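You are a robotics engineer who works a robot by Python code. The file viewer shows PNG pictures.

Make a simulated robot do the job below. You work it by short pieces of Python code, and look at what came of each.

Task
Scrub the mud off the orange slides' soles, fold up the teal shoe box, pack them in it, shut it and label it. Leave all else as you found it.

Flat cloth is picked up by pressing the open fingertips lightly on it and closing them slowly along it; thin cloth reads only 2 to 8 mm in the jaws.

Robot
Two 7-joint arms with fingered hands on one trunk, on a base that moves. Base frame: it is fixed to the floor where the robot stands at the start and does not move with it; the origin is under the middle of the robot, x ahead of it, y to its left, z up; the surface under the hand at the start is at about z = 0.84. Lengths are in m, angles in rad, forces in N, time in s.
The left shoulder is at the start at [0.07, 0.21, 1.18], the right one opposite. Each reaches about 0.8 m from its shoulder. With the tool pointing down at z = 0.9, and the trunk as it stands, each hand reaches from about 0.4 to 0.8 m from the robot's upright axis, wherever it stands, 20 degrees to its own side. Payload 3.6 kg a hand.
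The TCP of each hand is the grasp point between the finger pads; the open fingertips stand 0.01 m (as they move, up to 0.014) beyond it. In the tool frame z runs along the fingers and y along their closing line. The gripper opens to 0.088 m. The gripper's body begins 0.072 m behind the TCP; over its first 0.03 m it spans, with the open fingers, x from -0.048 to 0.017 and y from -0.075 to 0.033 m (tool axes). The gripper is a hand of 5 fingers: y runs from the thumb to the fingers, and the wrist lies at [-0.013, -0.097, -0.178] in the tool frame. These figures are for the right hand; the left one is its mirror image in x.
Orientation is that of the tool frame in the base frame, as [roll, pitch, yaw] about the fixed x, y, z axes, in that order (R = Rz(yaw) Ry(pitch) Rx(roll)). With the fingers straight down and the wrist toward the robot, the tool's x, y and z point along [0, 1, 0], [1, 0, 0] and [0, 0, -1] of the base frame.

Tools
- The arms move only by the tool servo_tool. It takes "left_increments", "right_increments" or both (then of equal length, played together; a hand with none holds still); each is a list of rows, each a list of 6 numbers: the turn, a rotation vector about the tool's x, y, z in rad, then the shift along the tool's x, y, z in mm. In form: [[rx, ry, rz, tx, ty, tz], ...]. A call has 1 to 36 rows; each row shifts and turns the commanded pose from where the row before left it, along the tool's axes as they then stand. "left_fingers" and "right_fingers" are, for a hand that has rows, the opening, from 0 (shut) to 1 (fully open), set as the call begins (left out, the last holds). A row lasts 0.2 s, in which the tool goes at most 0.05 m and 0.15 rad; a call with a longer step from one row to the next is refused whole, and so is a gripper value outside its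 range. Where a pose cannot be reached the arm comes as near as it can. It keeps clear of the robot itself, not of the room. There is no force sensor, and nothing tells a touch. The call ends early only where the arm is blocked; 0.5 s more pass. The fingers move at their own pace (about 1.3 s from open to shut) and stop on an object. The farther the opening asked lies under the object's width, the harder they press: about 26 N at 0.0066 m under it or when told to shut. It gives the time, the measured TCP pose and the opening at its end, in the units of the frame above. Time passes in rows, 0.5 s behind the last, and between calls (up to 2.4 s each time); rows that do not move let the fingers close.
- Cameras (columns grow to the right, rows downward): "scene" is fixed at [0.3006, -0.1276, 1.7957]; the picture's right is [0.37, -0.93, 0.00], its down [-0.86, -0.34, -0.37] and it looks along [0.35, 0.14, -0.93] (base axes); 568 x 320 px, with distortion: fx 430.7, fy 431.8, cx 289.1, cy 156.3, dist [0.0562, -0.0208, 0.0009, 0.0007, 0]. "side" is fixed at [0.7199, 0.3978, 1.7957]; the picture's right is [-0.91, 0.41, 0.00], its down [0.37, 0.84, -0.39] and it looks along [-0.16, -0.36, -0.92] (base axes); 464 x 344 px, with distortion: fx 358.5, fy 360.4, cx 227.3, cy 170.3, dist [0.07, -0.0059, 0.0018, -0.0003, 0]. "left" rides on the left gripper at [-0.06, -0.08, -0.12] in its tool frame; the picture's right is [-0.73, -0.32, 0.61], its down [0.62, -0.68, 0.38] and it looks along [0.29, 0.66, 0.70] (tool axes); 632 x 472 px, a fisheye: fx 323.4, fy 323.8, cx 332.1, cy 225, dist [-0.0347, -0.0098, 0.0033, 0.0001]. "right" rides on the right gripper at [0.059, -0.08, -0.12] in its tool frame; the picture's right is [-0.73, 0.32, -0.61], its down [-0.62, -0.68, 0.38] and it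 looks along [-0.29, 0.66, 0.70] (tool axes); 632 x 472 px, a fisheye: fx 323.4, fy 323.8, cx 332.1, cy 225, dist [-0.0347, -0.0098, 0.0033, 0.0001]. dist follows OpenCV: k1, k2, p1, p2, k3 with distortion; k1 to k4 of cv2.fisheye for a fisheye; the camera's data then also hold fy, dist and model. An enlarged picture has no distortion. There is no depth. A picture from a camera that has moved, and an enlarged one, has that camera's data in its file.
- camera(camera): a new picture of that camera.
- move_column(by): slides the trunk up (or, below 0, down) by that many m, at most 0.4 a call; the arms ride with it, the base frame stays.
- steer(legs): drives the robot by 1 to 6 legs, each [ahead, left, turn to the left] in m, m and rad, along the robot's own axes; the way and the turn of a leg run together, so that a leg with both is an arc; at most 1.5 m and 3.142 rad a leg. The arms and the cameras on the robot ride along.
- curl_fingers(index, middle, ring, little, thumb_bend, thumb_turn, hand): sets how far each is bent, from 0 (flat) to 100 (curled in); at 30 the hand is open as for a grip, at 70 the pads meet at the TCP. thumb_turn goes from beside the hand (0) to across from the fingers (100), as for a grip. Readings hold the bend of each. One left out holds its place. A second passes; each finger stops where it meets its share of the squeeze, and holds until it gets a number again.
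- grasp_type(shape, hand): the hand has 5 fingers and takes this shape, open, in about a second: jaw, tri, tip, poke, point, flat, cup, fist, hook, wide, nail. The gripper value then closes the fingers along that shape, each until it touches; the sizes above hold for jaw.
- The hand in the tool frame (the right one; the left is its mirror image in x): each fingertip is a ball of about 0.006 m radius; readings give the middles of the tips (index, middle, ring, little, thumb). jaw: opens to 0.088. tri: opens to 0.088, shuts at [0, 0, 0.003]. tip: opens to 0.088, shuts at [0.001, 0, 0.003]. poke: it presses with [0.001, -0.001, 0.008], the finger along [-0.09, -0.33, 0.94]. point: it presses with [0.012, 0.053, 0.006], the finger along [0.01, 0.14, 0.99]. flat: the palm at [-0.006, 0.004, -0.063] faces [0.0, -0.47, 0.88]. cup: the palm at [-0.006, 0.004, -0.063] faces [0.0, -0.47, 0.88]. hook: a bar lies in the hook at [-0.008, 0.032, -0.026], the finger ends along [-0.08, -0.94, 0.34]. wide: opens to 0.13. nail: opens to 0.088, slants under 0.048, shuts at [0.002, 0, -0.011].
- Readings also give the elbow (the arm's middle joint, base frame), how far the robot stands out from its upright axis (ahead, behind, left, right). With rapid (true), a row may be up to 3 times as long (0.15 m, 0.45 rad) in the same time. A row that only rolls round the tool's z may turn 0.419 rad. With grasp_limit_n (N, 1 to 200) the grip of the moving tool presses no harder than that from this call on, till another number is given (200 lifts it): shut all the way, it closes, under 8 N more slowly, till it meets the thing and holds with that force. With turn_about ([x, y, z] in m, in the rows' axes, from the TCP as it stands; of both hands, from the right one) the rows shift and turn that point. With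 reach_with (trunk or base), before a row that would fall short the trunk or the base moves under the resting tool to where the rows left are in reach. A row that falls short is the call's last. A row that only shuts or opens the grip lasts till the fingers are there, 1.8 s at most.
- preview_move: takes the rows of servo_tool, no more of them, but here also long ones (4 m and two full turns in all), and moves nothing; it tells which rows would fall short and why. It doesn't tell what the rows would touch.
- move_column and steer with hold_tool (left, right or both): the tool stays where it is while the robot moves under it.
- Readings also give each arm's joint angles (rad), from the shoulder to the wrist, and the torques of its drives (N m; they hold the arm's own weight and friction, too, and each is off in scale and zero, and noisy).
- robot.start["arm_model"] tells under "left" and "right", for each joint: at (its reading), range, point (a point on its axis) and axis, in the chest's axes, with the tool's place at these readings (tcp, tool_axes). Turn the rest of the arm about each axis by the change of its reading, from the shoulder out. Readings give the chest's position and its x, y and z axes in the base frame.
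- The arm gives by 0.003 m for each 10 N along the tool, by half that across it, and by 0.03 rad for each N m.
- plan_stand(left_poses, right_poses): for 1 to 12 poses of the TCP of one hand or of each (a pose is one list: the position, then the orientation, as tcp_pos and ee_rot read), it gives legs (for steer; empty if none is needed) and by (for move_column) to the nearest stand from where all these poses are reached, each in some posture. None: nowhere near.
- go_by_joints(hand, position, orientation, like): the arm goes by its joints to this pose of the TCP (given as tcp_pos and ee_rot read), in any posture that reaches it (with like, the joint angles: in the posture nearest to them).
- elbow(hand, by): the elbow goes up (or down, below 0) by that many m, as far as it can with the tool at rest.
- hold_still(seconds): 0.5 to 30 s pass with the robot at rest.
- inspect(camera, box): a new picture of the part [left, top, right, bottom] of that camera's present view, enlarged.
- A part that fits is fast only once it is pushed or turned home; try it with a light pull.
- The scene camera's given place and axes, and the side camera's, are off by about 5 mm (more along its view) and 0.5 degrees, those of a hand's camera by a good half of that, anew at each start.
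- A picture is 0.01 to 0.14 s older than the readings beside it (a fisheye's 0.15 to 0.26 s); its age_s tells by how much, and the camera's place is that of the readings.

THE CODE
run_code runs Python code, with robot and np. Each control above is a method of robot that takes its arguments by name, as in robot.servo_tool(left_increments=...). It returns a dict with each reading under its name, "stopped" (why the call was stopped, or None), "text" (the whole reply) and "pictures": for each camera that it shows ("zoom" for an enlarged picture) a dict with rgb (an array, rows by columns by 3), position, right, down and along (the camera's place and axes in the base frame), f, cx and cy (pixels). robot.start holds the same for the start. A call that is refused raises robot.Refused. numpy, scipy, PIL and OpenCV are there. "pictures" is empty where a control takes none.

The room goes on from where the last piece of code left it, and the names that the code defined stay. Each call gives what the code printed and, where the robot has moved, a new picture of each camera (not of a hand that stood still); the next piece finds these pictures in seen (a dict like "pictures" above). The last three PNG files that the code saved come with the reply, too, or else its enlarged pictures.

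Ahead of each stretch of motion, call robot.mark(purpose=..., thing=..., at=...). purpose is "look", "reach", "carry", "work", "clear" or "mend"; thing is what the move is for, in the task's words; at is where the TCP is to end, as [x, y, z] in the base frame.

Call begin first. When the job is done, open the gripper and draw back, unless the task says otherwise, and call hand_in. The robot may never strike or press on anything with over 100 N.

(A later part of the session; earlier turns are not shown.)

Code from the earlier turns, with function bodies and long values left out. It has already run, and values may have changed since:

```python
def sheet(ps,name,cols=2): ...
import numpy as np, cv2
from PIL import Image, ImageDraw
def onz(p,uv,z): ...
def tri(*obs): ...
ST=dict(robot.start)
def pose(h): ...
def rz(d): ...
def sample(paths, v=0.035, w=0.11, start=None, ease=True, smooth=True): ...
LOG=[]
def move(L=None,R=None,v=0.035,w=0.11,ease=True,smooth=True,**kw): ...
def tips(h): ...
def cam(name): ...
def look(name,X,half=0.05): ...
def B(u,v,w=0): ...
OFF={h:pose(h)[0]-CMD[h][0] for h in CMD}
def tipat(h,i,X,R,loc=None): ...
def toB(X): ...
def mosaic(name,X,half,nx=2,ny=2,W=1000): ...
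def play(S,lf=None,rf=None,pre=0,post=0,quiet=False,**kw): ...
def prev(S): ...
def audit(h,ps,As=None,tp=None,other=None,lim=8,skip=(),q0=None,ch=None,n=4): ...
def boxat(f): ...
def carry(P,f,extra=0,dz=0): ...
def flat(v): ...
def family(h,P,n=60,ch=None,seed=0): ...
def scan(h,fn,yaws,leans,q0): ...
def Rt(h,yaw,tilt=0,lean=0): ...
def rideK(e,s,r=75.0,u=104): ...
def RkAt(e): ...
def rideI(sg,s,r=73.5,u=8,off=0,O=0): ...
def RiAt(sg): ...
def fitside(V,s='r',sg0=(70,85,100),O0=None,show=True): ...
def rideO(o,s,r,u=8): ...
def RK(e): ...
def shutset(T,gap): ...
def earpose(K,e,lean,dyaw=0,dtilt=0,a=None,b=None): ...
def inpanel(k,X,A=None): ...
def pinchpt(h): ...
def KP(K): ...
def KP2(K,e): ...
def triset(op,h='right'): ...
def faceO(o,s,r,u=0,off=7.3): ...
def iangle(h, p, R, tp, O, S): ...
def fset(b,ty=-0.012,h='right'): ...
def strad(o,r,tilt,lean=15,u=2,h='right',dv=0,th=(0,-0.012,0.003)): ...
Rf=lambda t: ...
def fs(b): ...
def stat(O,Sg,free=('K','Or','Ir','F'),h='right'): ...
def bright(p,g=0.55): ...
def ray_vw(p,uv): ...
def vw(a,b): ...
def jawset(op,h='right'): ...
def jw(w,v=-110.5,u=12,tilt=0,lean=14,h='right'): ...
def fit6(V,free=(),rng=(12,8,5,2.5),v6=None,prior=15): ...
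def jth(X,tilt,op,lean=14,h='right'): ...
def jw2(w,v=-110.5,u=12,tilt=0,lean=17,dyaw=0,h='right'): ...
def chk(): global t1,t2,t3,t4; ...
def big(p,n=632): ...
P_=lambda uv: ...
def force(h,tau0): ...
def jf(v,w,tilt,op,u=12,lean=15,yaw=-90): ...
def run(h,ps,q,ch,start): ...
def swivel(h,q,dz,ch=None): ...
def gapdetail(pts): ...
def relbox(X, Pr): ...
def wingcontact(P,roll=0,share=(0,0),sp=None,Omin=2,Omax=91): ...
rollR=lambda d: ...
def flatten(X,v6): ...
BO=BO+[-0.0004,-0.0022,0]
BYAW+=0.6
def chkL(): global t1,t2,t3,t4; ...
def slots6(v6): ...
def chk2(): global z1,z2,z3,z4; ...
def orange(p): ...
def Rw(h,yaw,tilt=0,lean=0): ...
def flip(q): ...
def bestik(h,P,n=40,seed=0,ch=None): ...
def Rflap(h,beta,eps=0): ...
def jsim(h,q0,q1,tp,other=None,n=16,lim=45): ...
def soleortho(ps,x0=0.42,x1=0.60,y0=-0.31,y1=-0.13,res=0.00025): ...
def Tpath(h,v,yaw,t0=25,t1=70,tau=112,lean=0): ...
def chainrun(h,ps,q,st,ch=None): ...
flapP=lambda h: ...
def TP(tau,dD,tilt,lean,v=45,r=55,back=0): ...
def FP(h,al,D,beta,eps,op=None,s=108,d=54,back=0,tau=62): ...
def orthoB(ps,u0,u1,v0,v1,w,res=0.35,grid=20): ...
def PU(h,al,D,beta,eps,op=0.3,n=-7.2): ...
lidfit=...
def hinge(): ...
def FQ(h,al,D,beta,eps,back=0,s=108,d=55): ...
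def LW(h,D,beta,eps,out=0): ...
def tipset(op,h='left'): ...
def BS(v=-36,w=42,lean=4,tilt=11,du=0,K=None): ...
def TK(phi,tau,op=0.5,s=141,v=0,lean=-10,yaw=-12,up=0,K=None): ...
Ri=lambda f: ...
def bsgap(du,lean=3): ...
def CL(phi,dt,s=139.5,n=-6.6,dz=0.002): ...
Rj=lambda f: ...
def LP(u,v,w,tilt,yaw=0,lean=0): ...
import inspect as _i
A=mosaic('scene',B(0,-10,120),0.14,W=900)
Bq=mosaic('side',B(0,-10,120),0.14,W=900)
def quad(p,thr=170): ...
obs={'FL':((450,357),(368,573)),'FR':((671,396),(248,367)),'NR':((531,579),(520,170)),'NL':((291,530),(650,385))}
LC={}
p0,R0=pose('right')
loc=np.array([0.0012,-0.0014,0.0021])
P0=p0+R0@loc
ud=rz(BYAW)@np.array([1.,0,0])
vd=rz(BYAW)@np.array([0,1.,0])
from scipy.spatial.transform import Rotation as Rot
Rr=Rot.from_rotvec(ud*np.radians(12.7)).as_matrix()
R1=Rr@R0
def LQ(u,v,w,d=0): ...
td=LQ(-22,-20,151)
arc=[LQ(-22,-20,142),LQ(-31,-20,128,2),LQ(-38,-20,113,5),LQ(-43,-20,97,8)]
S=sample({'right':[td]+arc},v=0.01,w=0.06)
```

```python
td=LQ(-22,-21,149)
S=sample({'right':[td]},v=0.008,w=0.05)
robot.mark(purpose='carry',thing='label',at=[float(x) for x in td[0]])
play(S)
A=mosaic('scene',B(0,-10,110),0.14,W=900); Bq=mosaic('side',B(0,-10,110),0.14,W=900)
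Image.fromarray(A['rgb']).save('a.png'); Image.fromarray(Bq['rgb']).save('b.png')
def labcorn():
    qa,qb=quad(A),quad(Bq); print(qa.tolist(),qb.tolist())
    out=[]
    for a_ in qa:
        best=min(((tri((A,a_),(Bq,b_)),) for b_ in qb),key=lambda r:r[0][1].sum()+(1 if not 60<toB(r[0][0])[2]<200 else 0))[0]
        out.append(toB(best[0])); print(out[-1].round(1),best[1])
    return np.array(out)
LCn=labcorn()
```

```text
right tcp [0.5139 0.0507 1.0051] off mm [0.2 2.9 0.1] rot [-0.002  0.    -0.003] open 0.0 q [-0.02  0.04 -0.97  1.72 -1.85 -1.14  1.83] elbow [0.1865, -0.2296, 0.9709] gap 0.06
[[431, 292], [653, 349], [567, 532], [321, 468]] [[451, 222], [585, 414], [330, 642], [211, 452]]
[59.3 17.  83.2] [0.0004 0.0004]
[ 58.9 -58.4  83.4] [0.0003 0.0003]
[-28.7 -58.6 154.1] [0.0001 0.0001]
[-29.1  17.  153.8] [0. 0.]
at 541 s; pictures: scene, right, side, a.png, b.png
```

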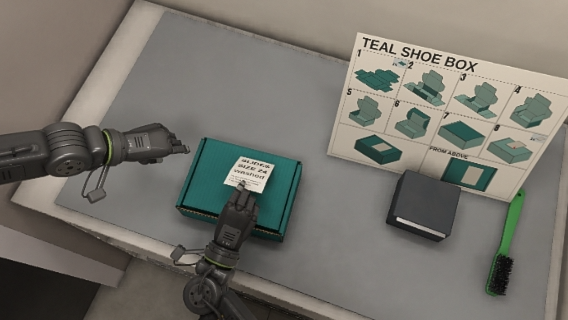

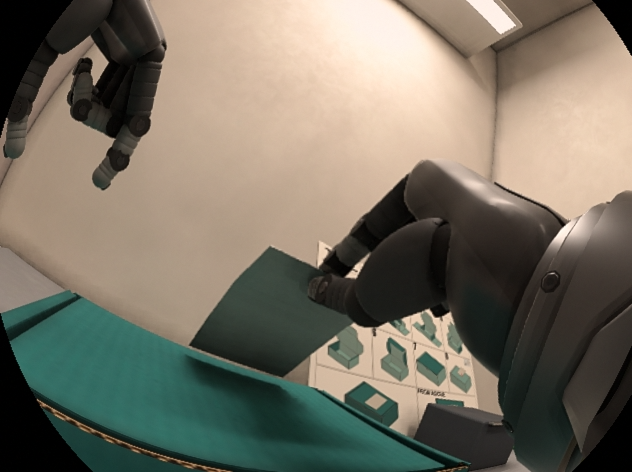

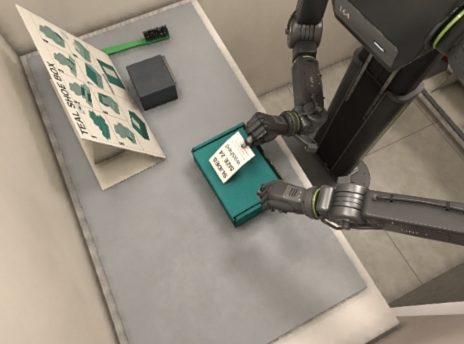

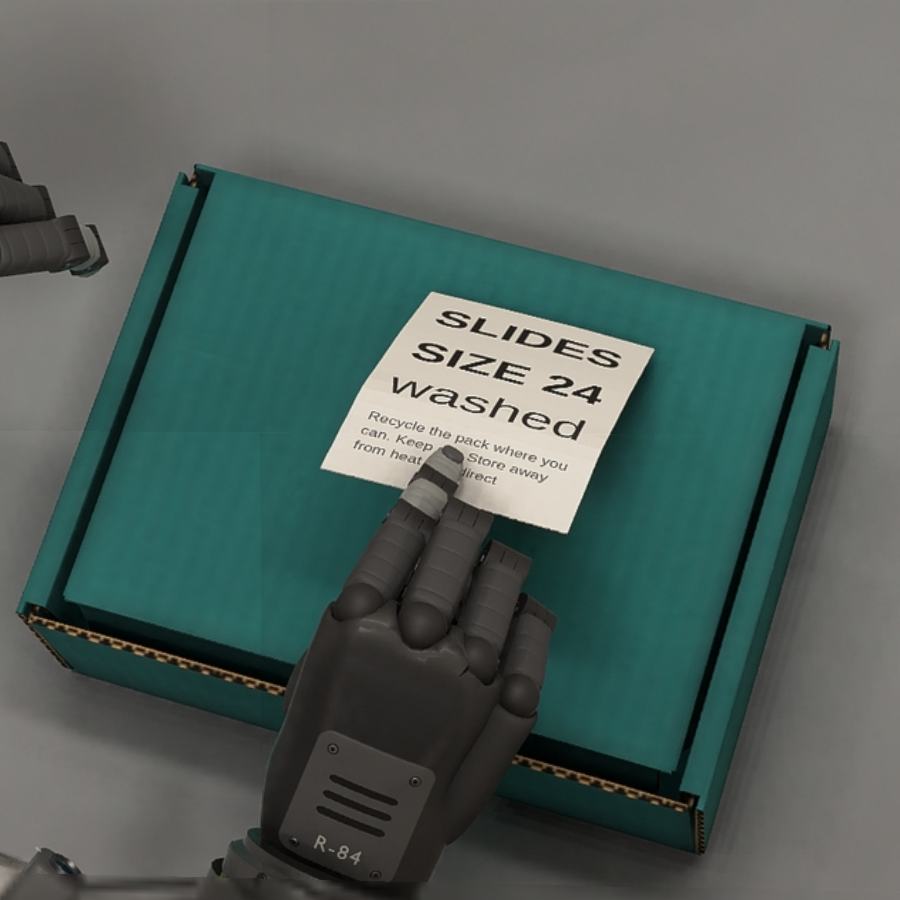

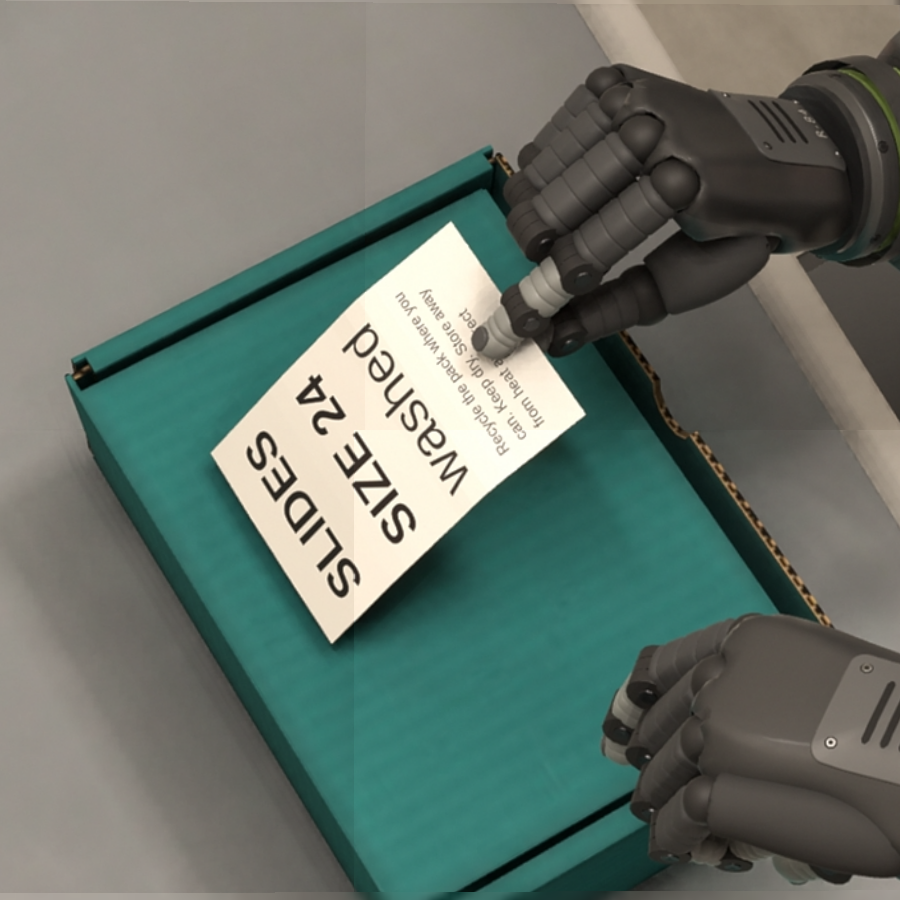

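```python
arc=[LQ(-21.5,-21,142),LQ(-30.5,-21,128,2),LQ(-37.5,-21,113,5),LQ(-42.5,-21,98,7)]
RL=Rt('left',-80,0,8)
H=tipat('left',0,B(44,-14,108),RL); H0=tipat('left',0,B(30,45,135),Rt('left',-72,6,9))
S=sample({'right':arc,'left':[H0,H]},v=0.011,w=0.06)
if prev(S):
    robot.mark(purpose='carry',thing='label',at=[float(x) for x in arc[-1][0]])
    play(S)
A=mosaic('scene',B(0,-10,90),0.14,W=900); Bq=mosaic('side',B(0,-10,90),0.14,W=900)
sheet([A,Bq],'a.png'); Image.fromarray(orthoB(A,-100,100,-130,130,77,res=0.3)).save('b.png')
print([toB(t).round(1) for t in tips('left')])
```

```text
Traceback (most recent call last):
  File "code307", line 4, in <module>
    S=sample({'right':arc,'left':[H0,H]},v=0.011,w=0.06)
IndexError: list index out of range
at 541 s; pictures: none, as the robot has not moved
```

```python
HL=[tipat('left',0,B(14,75,142),Rt('left',-66,11,10)),tipat('left',0,B(28,42,136),Rt('left',-71,7,9)),tipat('left',0,B(39,10,124),Rt('left',-76,3,8)),H]
S=sample({'right':arc,'left':HL},v=0.012,w=0.06)
if prev(S):
    robot.mark(purpose='carry',thing='label',at=[float(x) for x in arc[-1][0]])
    play(S)
A=mosaic('scene',B(0,-10,90),0.14,W=900); Bq=mosaic('side',B(0,-10,90),0.14,W=900)
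sheet([A,Bq],'a.png'); Image.fromarray(orthoB(A,-100,100,-130,130,77,res=0.3)).save('b.png')
print([toB(t).round(1) for t in tips('left')])
```

```text
12 rows; every row is in reach
right tcp [0.4938 0.0469 0.9543] off mm [0.2 1.5 0.1] rot [ 0.001  0.003 -0.003] open 0.0 q [-0.09  0.04 -0.98  1.67 -1.81 -1.16  1.85] elbow [0.1673, -0.2361, 0.9676] gap 0.35
left tcp [0.5721 0.0928 0.9639] off mm [ 1.3  1.5 -1.6] rot [-0.005  0.002  0.008] open 0.0452 q [ 1.6   0.63 -2.05  1.71  1.75 -0.46 -0.55] elbow [0.3493, 0.3713, 1.2716] gap 0.10
[array([ 44.9, -12.7, 106.3]), array([ 40.3,  19.5, 148.8]), array([ 52.3,  24.6, 157.4]), array([ 62.1,  25.7, 164.8]), array([ 34.3,  45. , 105.9])]
at 544 s; pictures: scene, right, left, side, a.png, b.png
```

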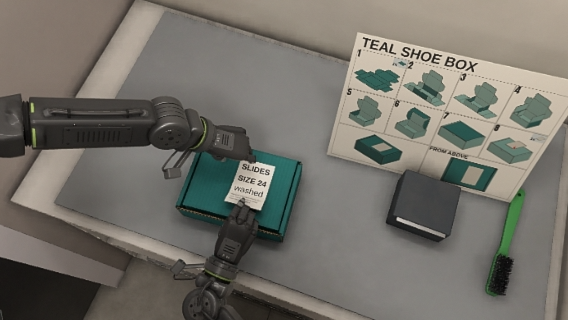

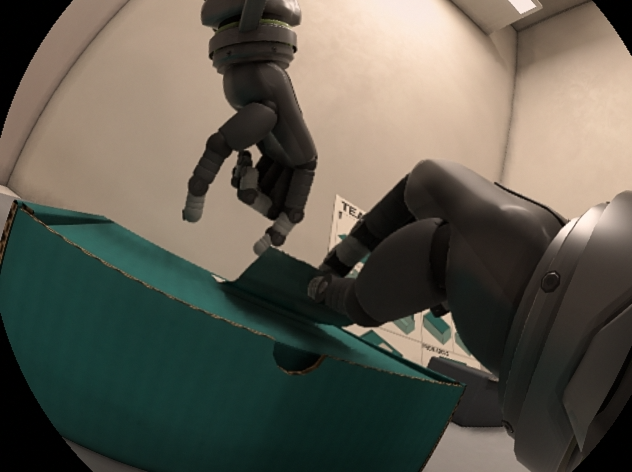

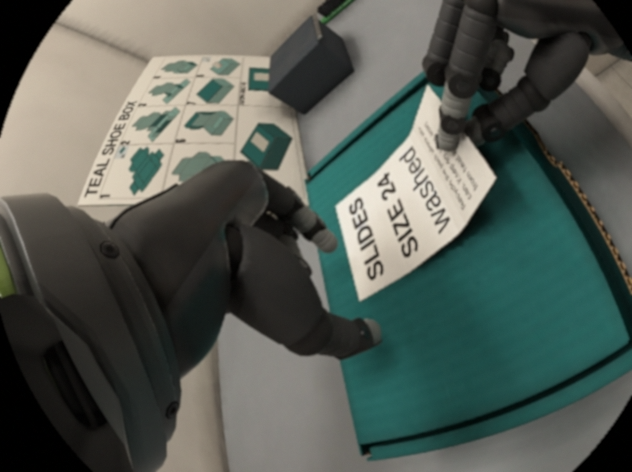

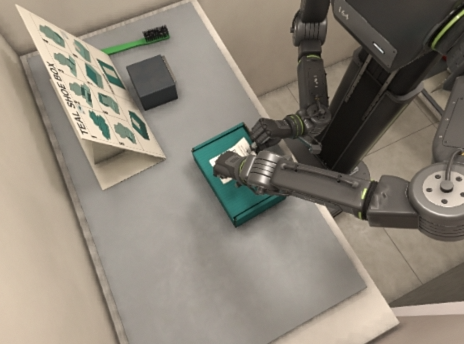

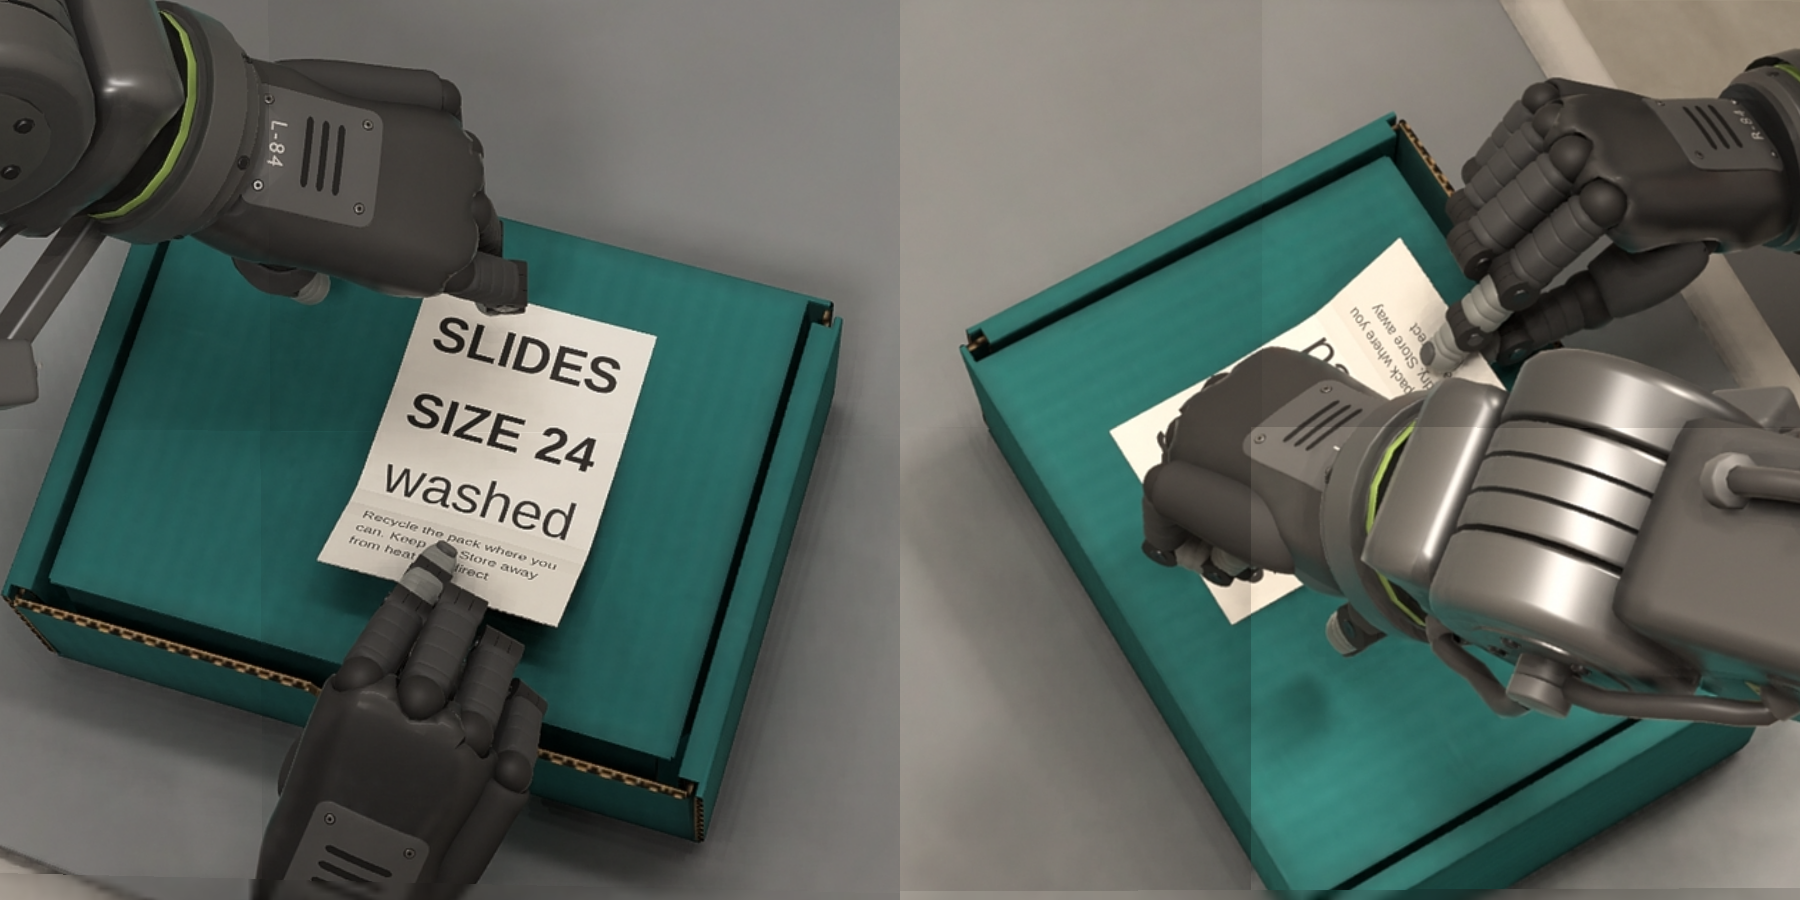

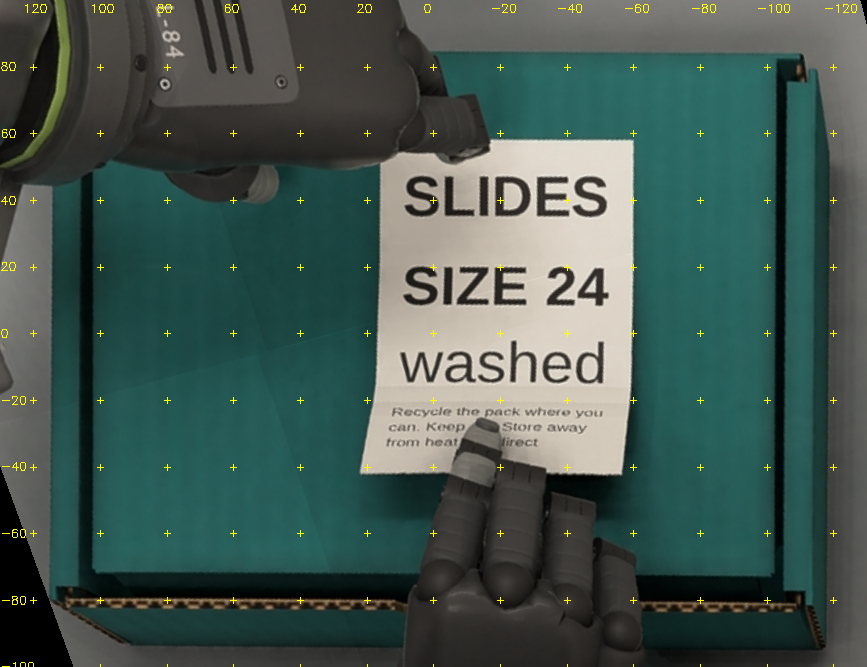

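```python
RL=Rt('left',-80,-2,8)
TK=tipat('left',0,B(39,-22,81.5),RL)
S=sample({'left':[tipat('left',0,B(40,-21,90),RL),TK]},v=0.007,w=0.06)
robot.mark(purpose='work',thing='label',at=[float(x) for x in TK[0]])
play(S,post=1)
print([toB(t).round(1) for t in tips('left')])
out=[LQ(-58,-21,100,7),LQ(-76,-21,104,8),LQ(-92,-24,128,18)]
S=sample({'right':out},v=0.014,w=0.09)
if prev(S):
    robot.mark(purpose='clear',thing='label',at=[float(x) for x in out[-1][0]])
    play(S,rf=0.12,pre=2)
A=mosaic('scene',B(0,-10,90),0.14,W=900)
sheet([cam('left'),cam('right')],'a.png'); Image.fromarray(orthoB(A,-100,100,-130,130,77,res=0.3)).save('b.png')
```

```text
left tcp [0.5676 0.0829 0.9389] off mm [ 0.8  0.3 -1.1] rot [-0.011 -0.006  0.01 ] open 0.0444 q [ 1.58  0.58 -2.09  1.69  1.66 -0.43 -0.46] elbow [0.3601, 0.3593, 1.2647] gap 0.11
[array([ 39.3, -20.8,  80.3]), array([ 34.6,   9.1, 123.9]), array([ 46.6,  14. , 132.6]), array([ 56.4,  14.9, 140.1]), array([28.6, 35.8, 81.7])]
6 rows; every row is in reach
right tcp [0.4463 0.0373 0.9847] off mm [1.1 0.8 0.3] rot [ 0.003  0.003 -0.003] open 0.01 q [-0.26  0.03 -0.99  1.97 -1.65 -1.11  1.5 ] elbow [0.1108, -0.235, 0.974] gap 0.35
at 549 s; pictures: scene, right, left, side, a.png, b.png
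```

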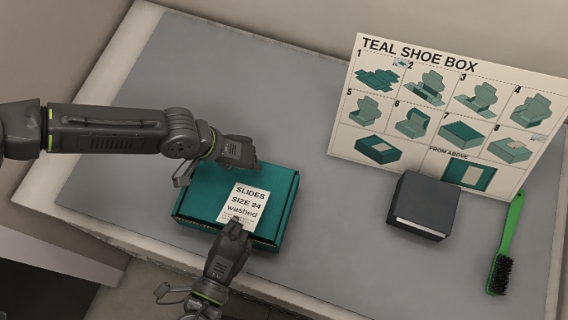

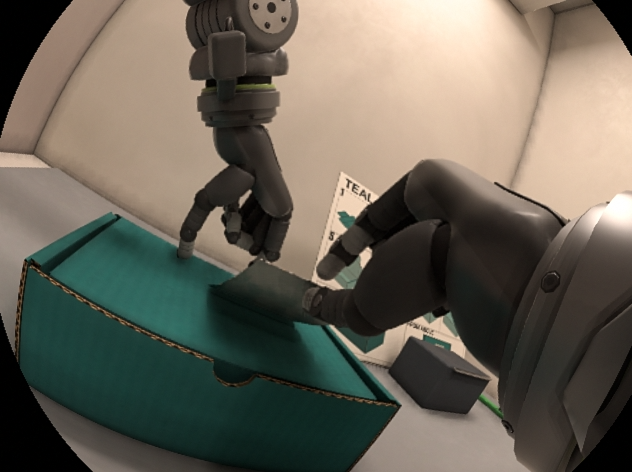

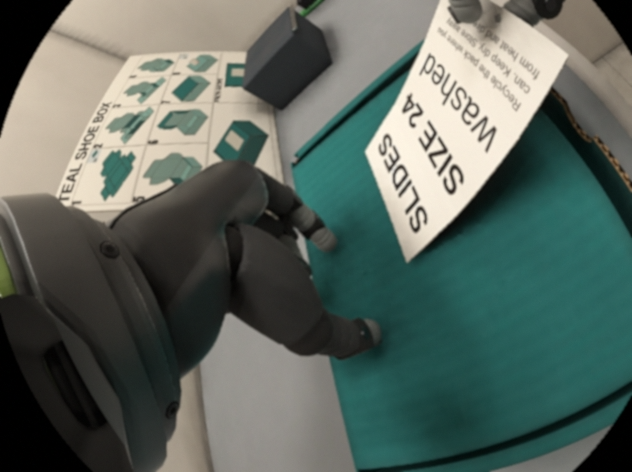

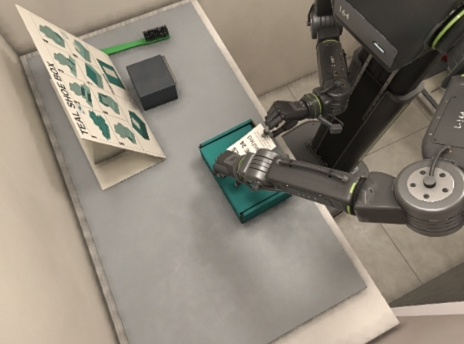

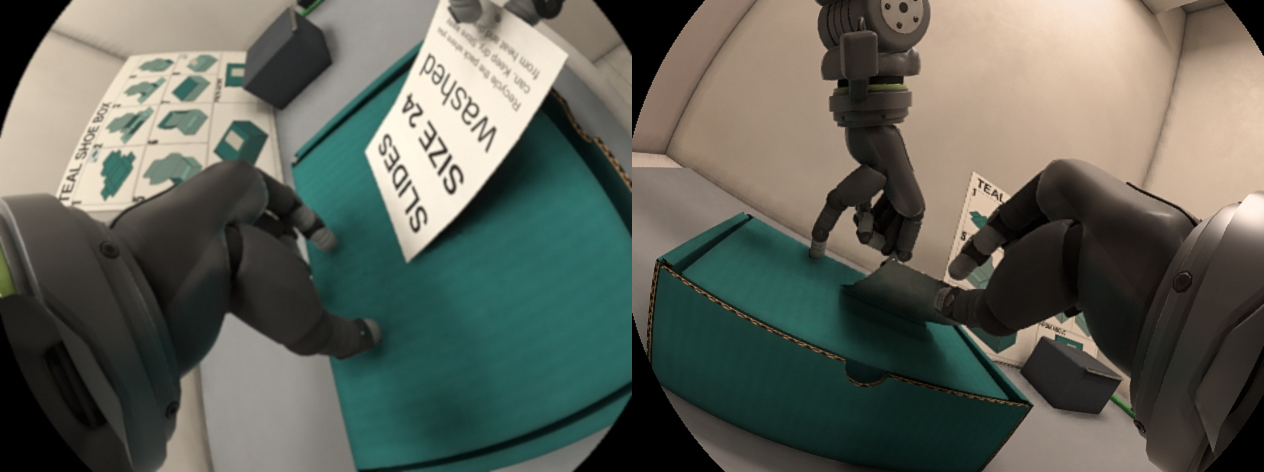

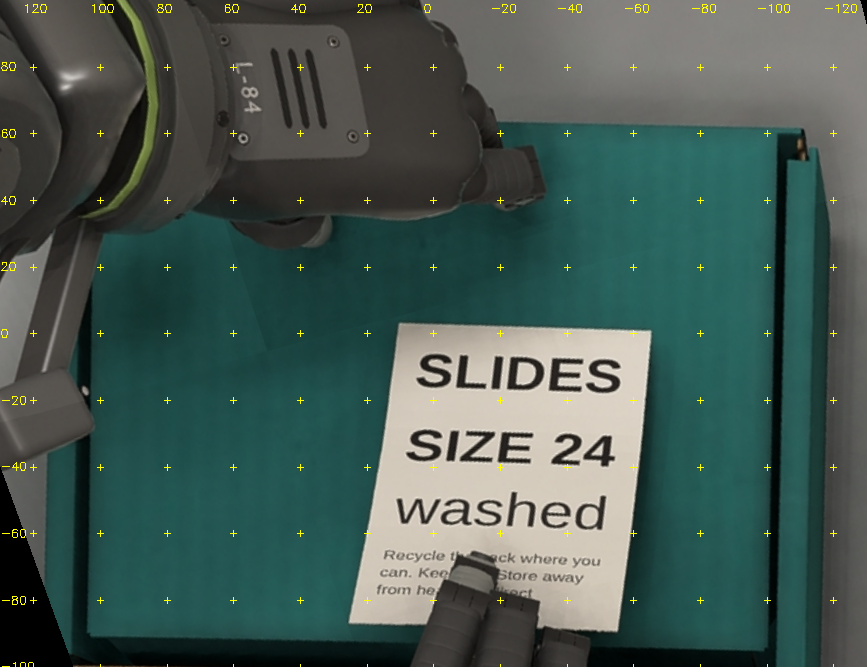

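```python
pt=pose('right')[0]
a=look('right',pt,0.045); b=look('left',pt,0.06); c=look('side',pt,0.07); d=look('scene',pt+np.array([0.03,0,-0.02]),0.07)
sheet([bright(a) if False else a,b],'a.png'); sheet([c,d],'b.png')
print(ST['right_fingertips'],[toB(t).round(1) for t in tips('right')],[toB(t).round(1) for t in tips('left')])
print(LOG[-1]['text'])
print(LOG[-2]['left_joint_torques'] if 'left_joint_torques' in LOG[-2] else LOG[-2].keys())
```

```text
[[0.0013, 0.0072, 0.0037], [-0.0076, -0.002, -0.0495], [-0.0211, -0.0039, -0.0555], [-0.03, -0.0043, -0.0593], [-0.0001, -0.0119, 0.0022]] [array([-84.9, -24.7, 133.5]), array([-134.1,  -31.4,  156.6]), array([-141.9,  -44.1,  156.2]), array([-146.4,  -52.7,  156.4]), array([-97.5, -21.6, 119.3])] [array([ 39.6, -24.9,  81.1]), array([ 36. ,   7.8, 124.1]), array([ 48. ,  12.7, 132.8]), array([ 57.7,  13.7, 140.2]), array([29.7, 34.2, 81. ])]
clock: 549.3
left_tcp_pos: [0.5691, 0.0816, 0.9391]
left_ee_rot: [-3.123, -0.141, 0.301]
left_opening: 0.0465
left_shape: tip
left_bend: [48.0, 93.0, 95.0, 96.0, 49.0, 100.0]
left_fingertips: [[-0.0012, 0.0303, 0.0025], [0.0071, -0.0033, -0.0391], [0.0209, -0.0061, -0.0459], [0.0316, -0.0054, -0.0519], [-0.0004, -0.0296, 0.0038]]
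left_joint angles: [1.574, 0.578, -2.084, 1.684, 1.669, -0.433, -0.473]
left_joint torques: [10.5, -0.18, 2.98, -0.66, -0.17, -0.24, -0.13]
left_elbow: [0.3632, 0.3615, 1.2648]
right_tcp_pos: [0.4463, 0.0373, 0.9847]
right_ee_rot: [2.228, -0.191, 1.551]
right_opening: 0.01
right_shape: tip
right_bend: [69.0, 100.0, 100.0, 100.0, 65.0, 100.0]
right_fingertips: [[0.0013, 0.0072, 0.0037], [-0.0076, -0.002, -0.0495], [-0.0211, -0.0039, -0.0555], [-0.03, -0.0043, -0.0593], [-0.0001, -0.0119, 0.0022]]
right_joint angles: [-0.264, 0.026, -0.986, 1.974, -1.653, -1.11, 1.501]
right_joint torques: [1.22, -3.79, -1.16, 5.71, -0.7, 0.19, 0.0]
right_elbow: [0.1108, -0.235, 0.974]
right joints allow a turn about the tool's z of: [0.349, -4.189]
trunk travel left (down, up): [-0.814, 0.126]
robot x, y, heading: [0.0753, -0.0436, 0.153]
stands out: [0.549, 0.267, 0.433, 0.276]
chest position: [0.0771, -0.0449, 1.2755]
chest axes: [[0.9882, 0.1532, -0.001], [-0.1532, 0.9882, -0.0006], [0.0009, 0.0007, 1.0]]
dict_keys(['stopped', 'text', 'clock', 'left_tcp_pos', 'left_ee_rot', 'left_opening', 'left_shape', 'left_bend', 'left_fingertips', 'left_joint angles', 'left_joint torques', 'left_elbow', 'right_tcp_pos', 'right_ee_rot', 'right_opening', 'right_shape', 'right_bend', 'right_fingertips', 'right_joint angles', 'right_joint torques', 'right_elbow', "left joints allow a turn about the tool's z of", 'trunk travel left (down, up)', 'robot x, y, heading', 'stands out', 'chest position', 'chest axes'])
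at 549 s; pictures: a.png, b.png
```

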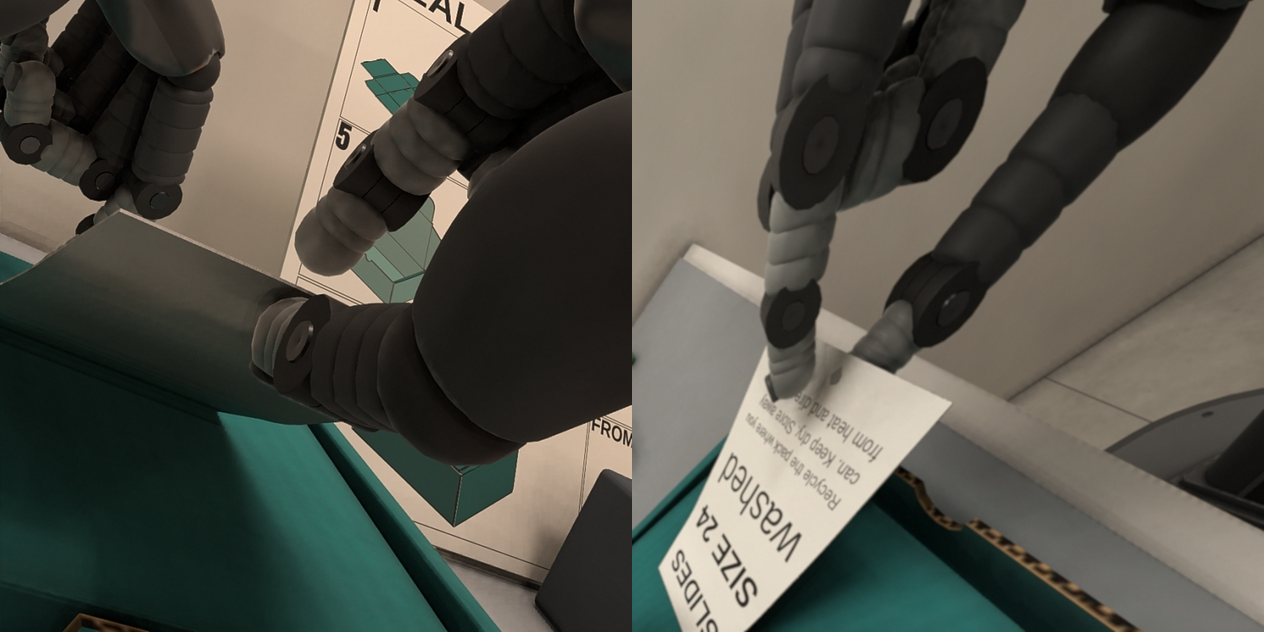

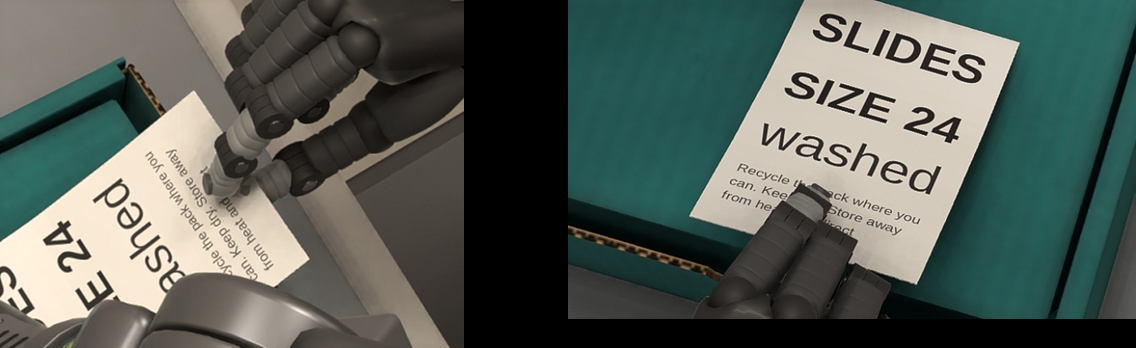

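```python
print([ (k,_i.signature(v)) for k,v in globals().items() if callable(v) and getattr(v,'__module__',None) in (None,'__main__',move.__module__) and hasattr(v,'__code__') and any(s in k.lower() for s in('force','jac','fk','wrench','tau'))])
for L_ in LOG[-5:]:
    print(L_['clock'],L_['left_tcp_pos'],L_['left_joint torques'],L_['left_fingertips'][0],L_['left_fingertips'][4],'| R',L_['right_joint torques'],L_['right_fingertips'][4])
BO_old,BYAW_old=BO.copy(),BYAW
BO=B(-21,0,0)
lidfit(free=('D',),rng=(6,5,2.0),c=(0,0,80))
```

```text
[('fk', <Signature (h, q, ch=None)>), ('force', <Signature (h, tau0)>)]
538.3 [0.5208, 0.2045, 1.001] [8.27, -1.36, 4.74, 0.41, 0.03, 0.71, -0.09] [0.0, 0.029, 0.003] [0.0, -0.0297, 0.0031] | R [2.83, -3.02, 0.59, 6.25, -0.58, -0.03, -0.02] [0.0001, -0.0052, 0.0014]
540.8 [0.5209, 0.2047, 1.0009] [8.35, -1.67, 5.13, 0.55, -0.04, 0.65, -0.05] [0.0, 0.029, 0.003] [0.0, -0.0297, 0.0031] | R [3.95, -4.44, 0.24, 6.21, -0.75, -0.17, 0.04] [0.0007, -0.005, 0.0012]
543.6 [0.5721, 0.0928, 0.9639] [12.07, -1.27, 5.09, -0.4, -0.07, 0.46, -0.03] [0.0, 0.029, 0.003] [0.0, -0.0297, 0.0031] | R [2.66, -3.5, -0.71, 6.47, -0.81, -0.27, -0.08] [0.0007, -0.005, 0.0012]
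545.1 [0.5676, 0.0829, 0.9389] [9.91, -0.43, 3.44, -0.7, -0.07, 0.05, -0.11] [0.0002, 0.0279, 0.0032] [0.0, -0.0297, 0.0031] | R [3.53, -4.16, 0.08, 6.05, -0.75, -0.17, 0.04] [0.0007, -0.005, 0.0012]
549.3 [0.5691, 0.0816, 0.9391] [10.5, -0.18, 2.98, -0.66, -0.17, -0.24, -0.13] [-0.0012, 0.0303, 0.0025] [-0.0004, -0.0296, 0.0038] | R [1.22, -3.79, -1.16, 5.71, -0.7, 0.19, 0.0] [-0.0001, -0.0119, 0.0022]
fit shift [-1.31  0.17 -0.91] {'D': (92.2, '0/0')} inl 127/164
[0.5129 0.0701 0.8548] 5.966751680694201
at 549 s; pictures: a.png, b.png
```

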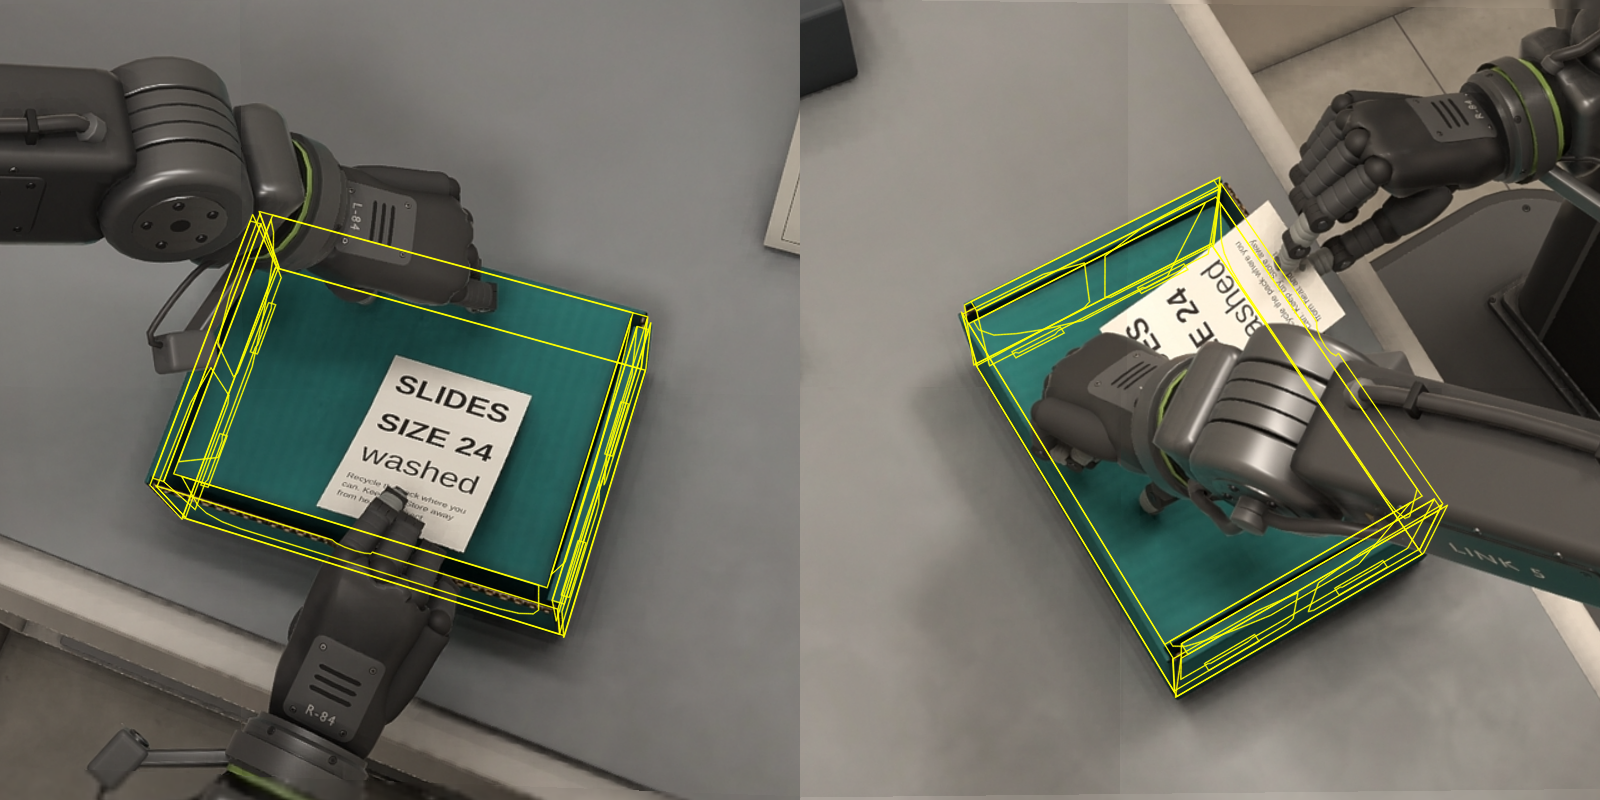

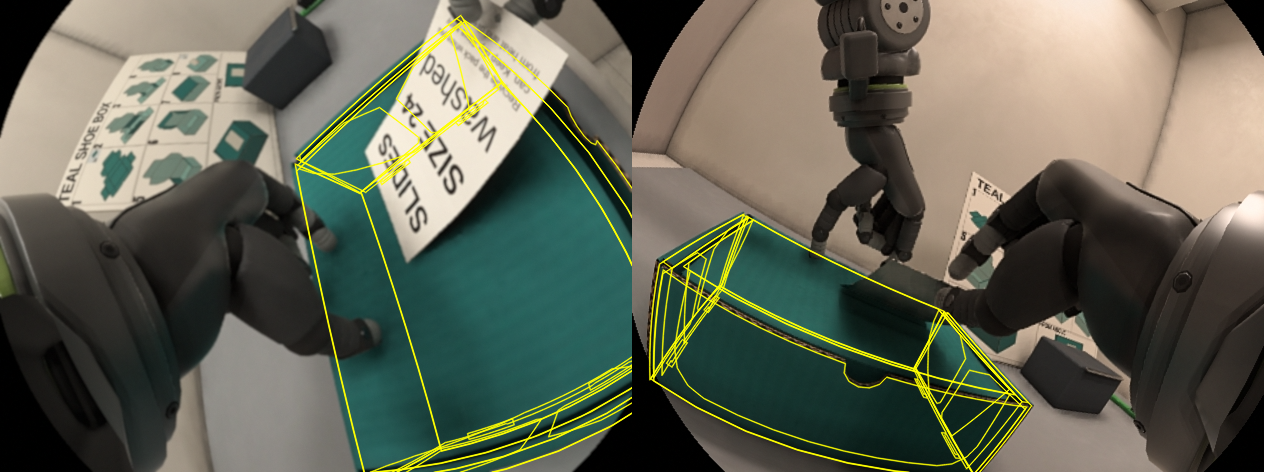

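```python
ud=rz(BYAW)@np.array([1.,0,0]); vd=rz(BYAW)@np.array([0,1.,0])
R1=rz(BYAW-BYAW_old)@R1
loc=np.array([0.001,-0.0081,0.0029])
p0,R0=pose('right'); print('anchor',toB(p0+R0@loc).round(1),[toB(t).round(1) for t in tips('left')])
RP=[LQ(-62,-22,146,11),LQ(-42,-21,155,4),LQ(-23,-21,152,0)]
RL=Rt('left',-85,0,6)
def LT(u,v,w,R=None): return tipat('left',0,B(u,v,w),RL if R is None else R,[0,0,0.003])
LPp=[LT(55,4,110,Rt('left',-81,-1,8)),LT(50,-3,124,Rt('left',-83,0,7)),LT(44,-10,128)]
S=sample({'right':RP,'left':LPp},v=0.014,w=0.07)
if prev(S):
    robot.mark(purpose='mend',thing='label',at=[float(x) for x in RP[-1][0]])
    play(S,lf=0.35)
A=mosaic('scene',B(0,-10,110),0.14,W=900); Bq=mosaic('side',B(0,-10,110),0.14,W=900); pl=cam('left'); pr=cam('right')
sheet([A,Bq],'a.png'); sheet([pl,pr],'b.png')
```

```text
anchor [-71.9 -22.9 122.1] [array([ 62.3, -24.2,  81.1]), array([ 58.1,   8.4, 124.1]), array([ 70.1,  13.5, 132.8]), array([ 79.8,  14.6, 140.2]), array([51.4, 34.7, 81. ])]
7 rows; every row is in reach
right tcp [0.4929 0.0455 1.014 ] off mm [ 1.2  1.  -0.5] rot [ 0.001  0.005 -0.007] open 0.0119 q [-0.07  0.04 -1.    1.79 -1.87 -1.16  1.77] elbow [0.17, -0.2318, 0.9652] gap 0.35
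left tcp [0.5588 0.0648 0.9829] off mm [ 2.2  0.3 -2.6] rot [-0.008 -0.006  0.013] open 0.0294 q [ 1.61  0.61 -2.    1.74  1.84 -0.54 -0.64] elbow [0.3527, 0.3689, 1.2735] gap 0.10
at 551 s; pictures: scene, right, left, side, a.png, b.png
```

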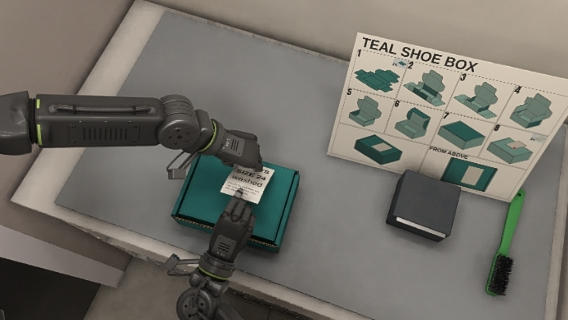

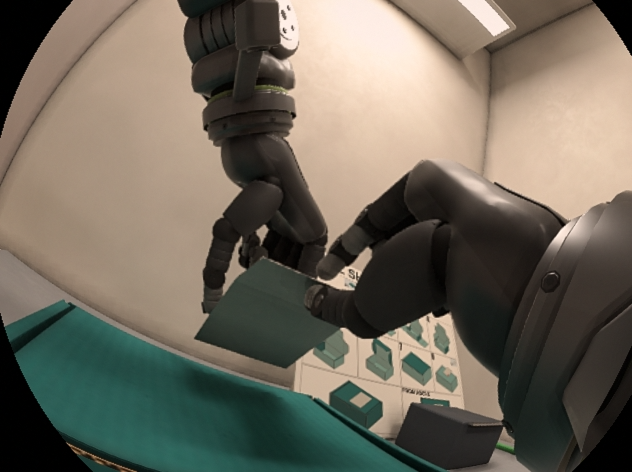

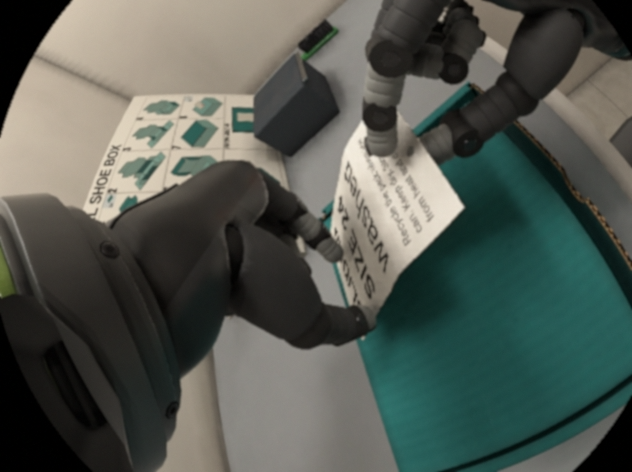

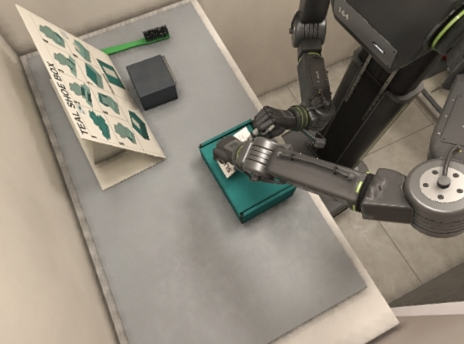

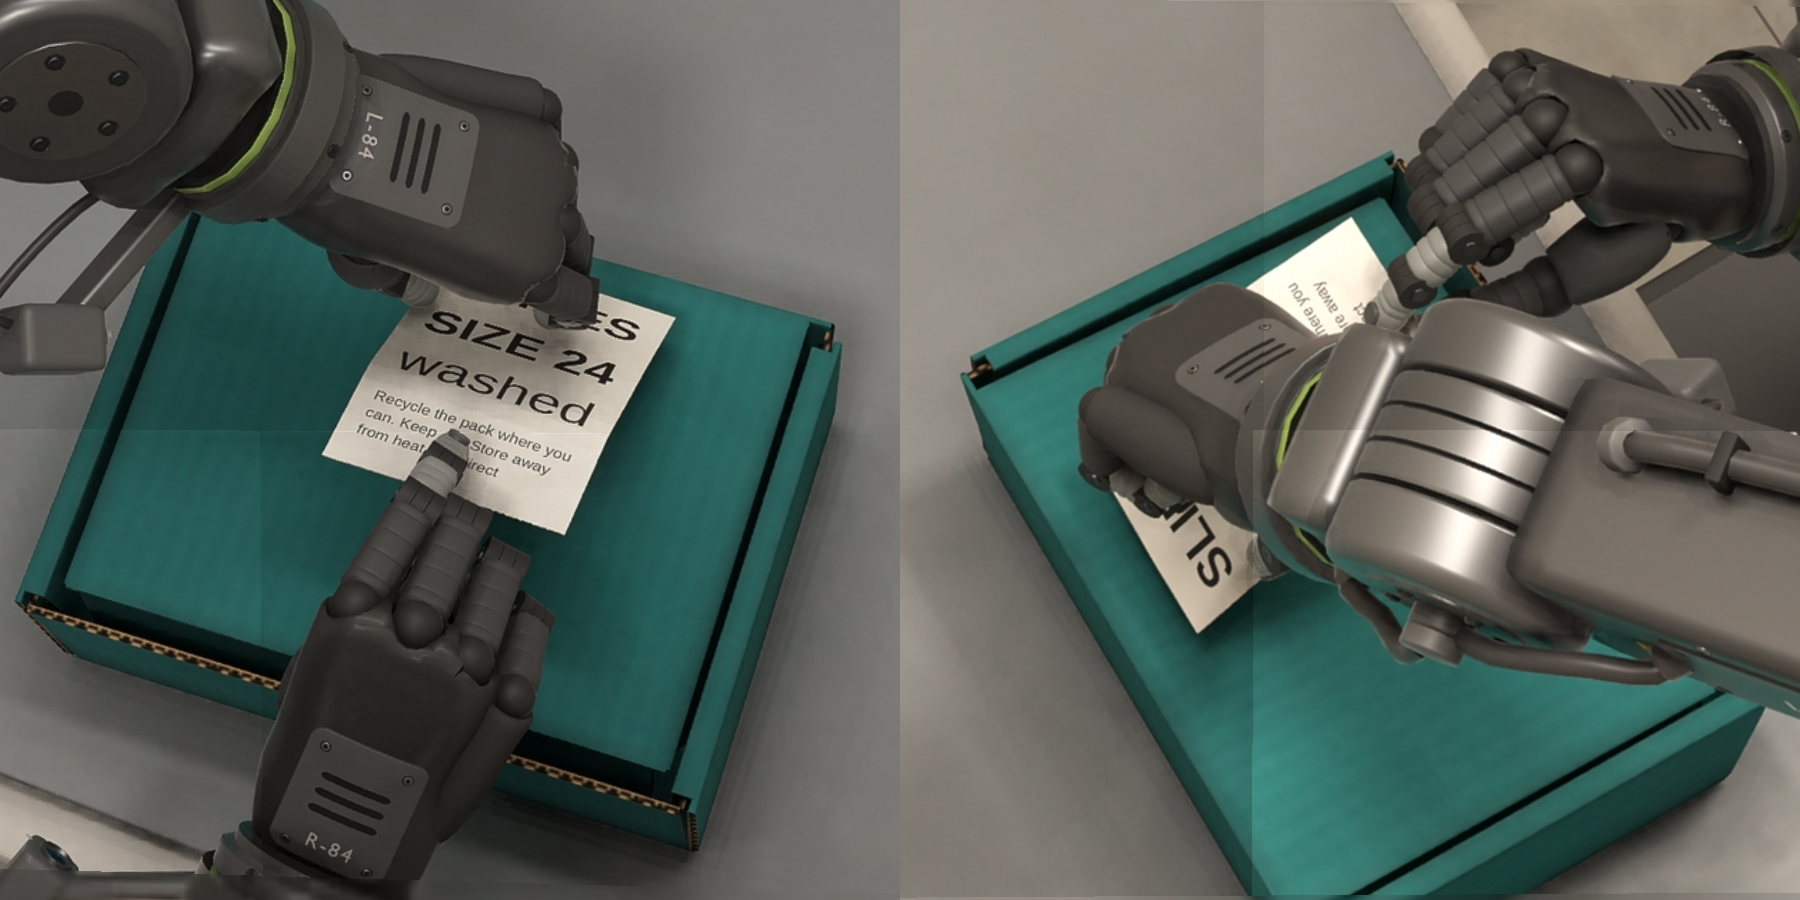

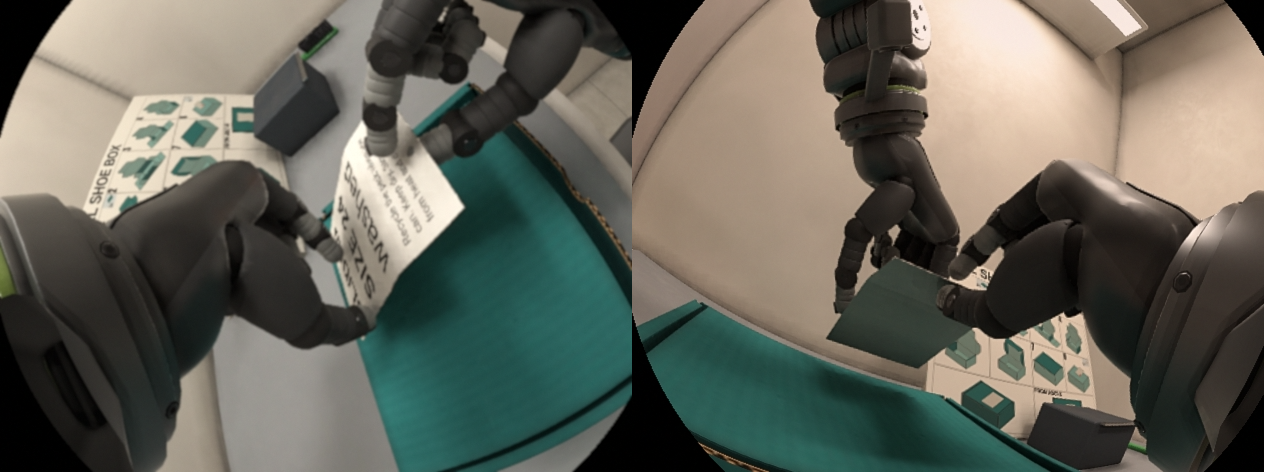

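```python
O={'NR':[(A,(565,535)),(Bq,(452,217))],'NL':[(A,(322,456)),(pl,(464,209)),(pr,(263,258))],'FR':[(A,(676,318)),(pr,(287,367))],'FL':[(Bq,(298,633)),(pr,(194,338)),(pl,(362,338))]}
for k,o in O.items():
    X,e=tri(*o); LC[k]=toB(X); print(k,LC[k].round(1),e)
p0,R0=pose('right'); print('anchor',toB(p0+R0@loc).round(1),ST['right_fingertips'][4],[toB(t).round(1) for t in tips('left')])
tauL0=np.array(ST['left_joint torques']); tauR0=np.array(ST['right_joint torques']); print(tauL0,tauR0)
Image.fromarray(orthoB(A,-100,100,-130,130,77,res=0.3)).save('b.png')
```

```text
NR [-28.  -59.2 156.6] [0.0001 0.0001]
NL [-25.2  15.9 158.7] [0.0009 0.0009 0.0003]
FR [ 64.7 -63.4 101. ] [0.0001 0.0001]
FL [68.1 12.2 97.9] [0.0029 0.0005 0.0028]
anchor [-22.2 -19.5 151. ] [-0.0003, -0.0116, 0.0021] [array([ 48. , -30.9, 125.2]), array([ 47.7,  -5.9, 168.7]), array([ 59.6,  -2. , 177.7]), array([ 69.5,  -0.2, 183.7]), array([ 43.4,  11.1, 124.9])]
[11.96 -1.5   5.61 -0.45  0.13  0.45 -0.09] [ 3.42 -3.78 -0.15  6.04 -0.68 -0.01  0.04]
at 551 s; pictures: b.png
```

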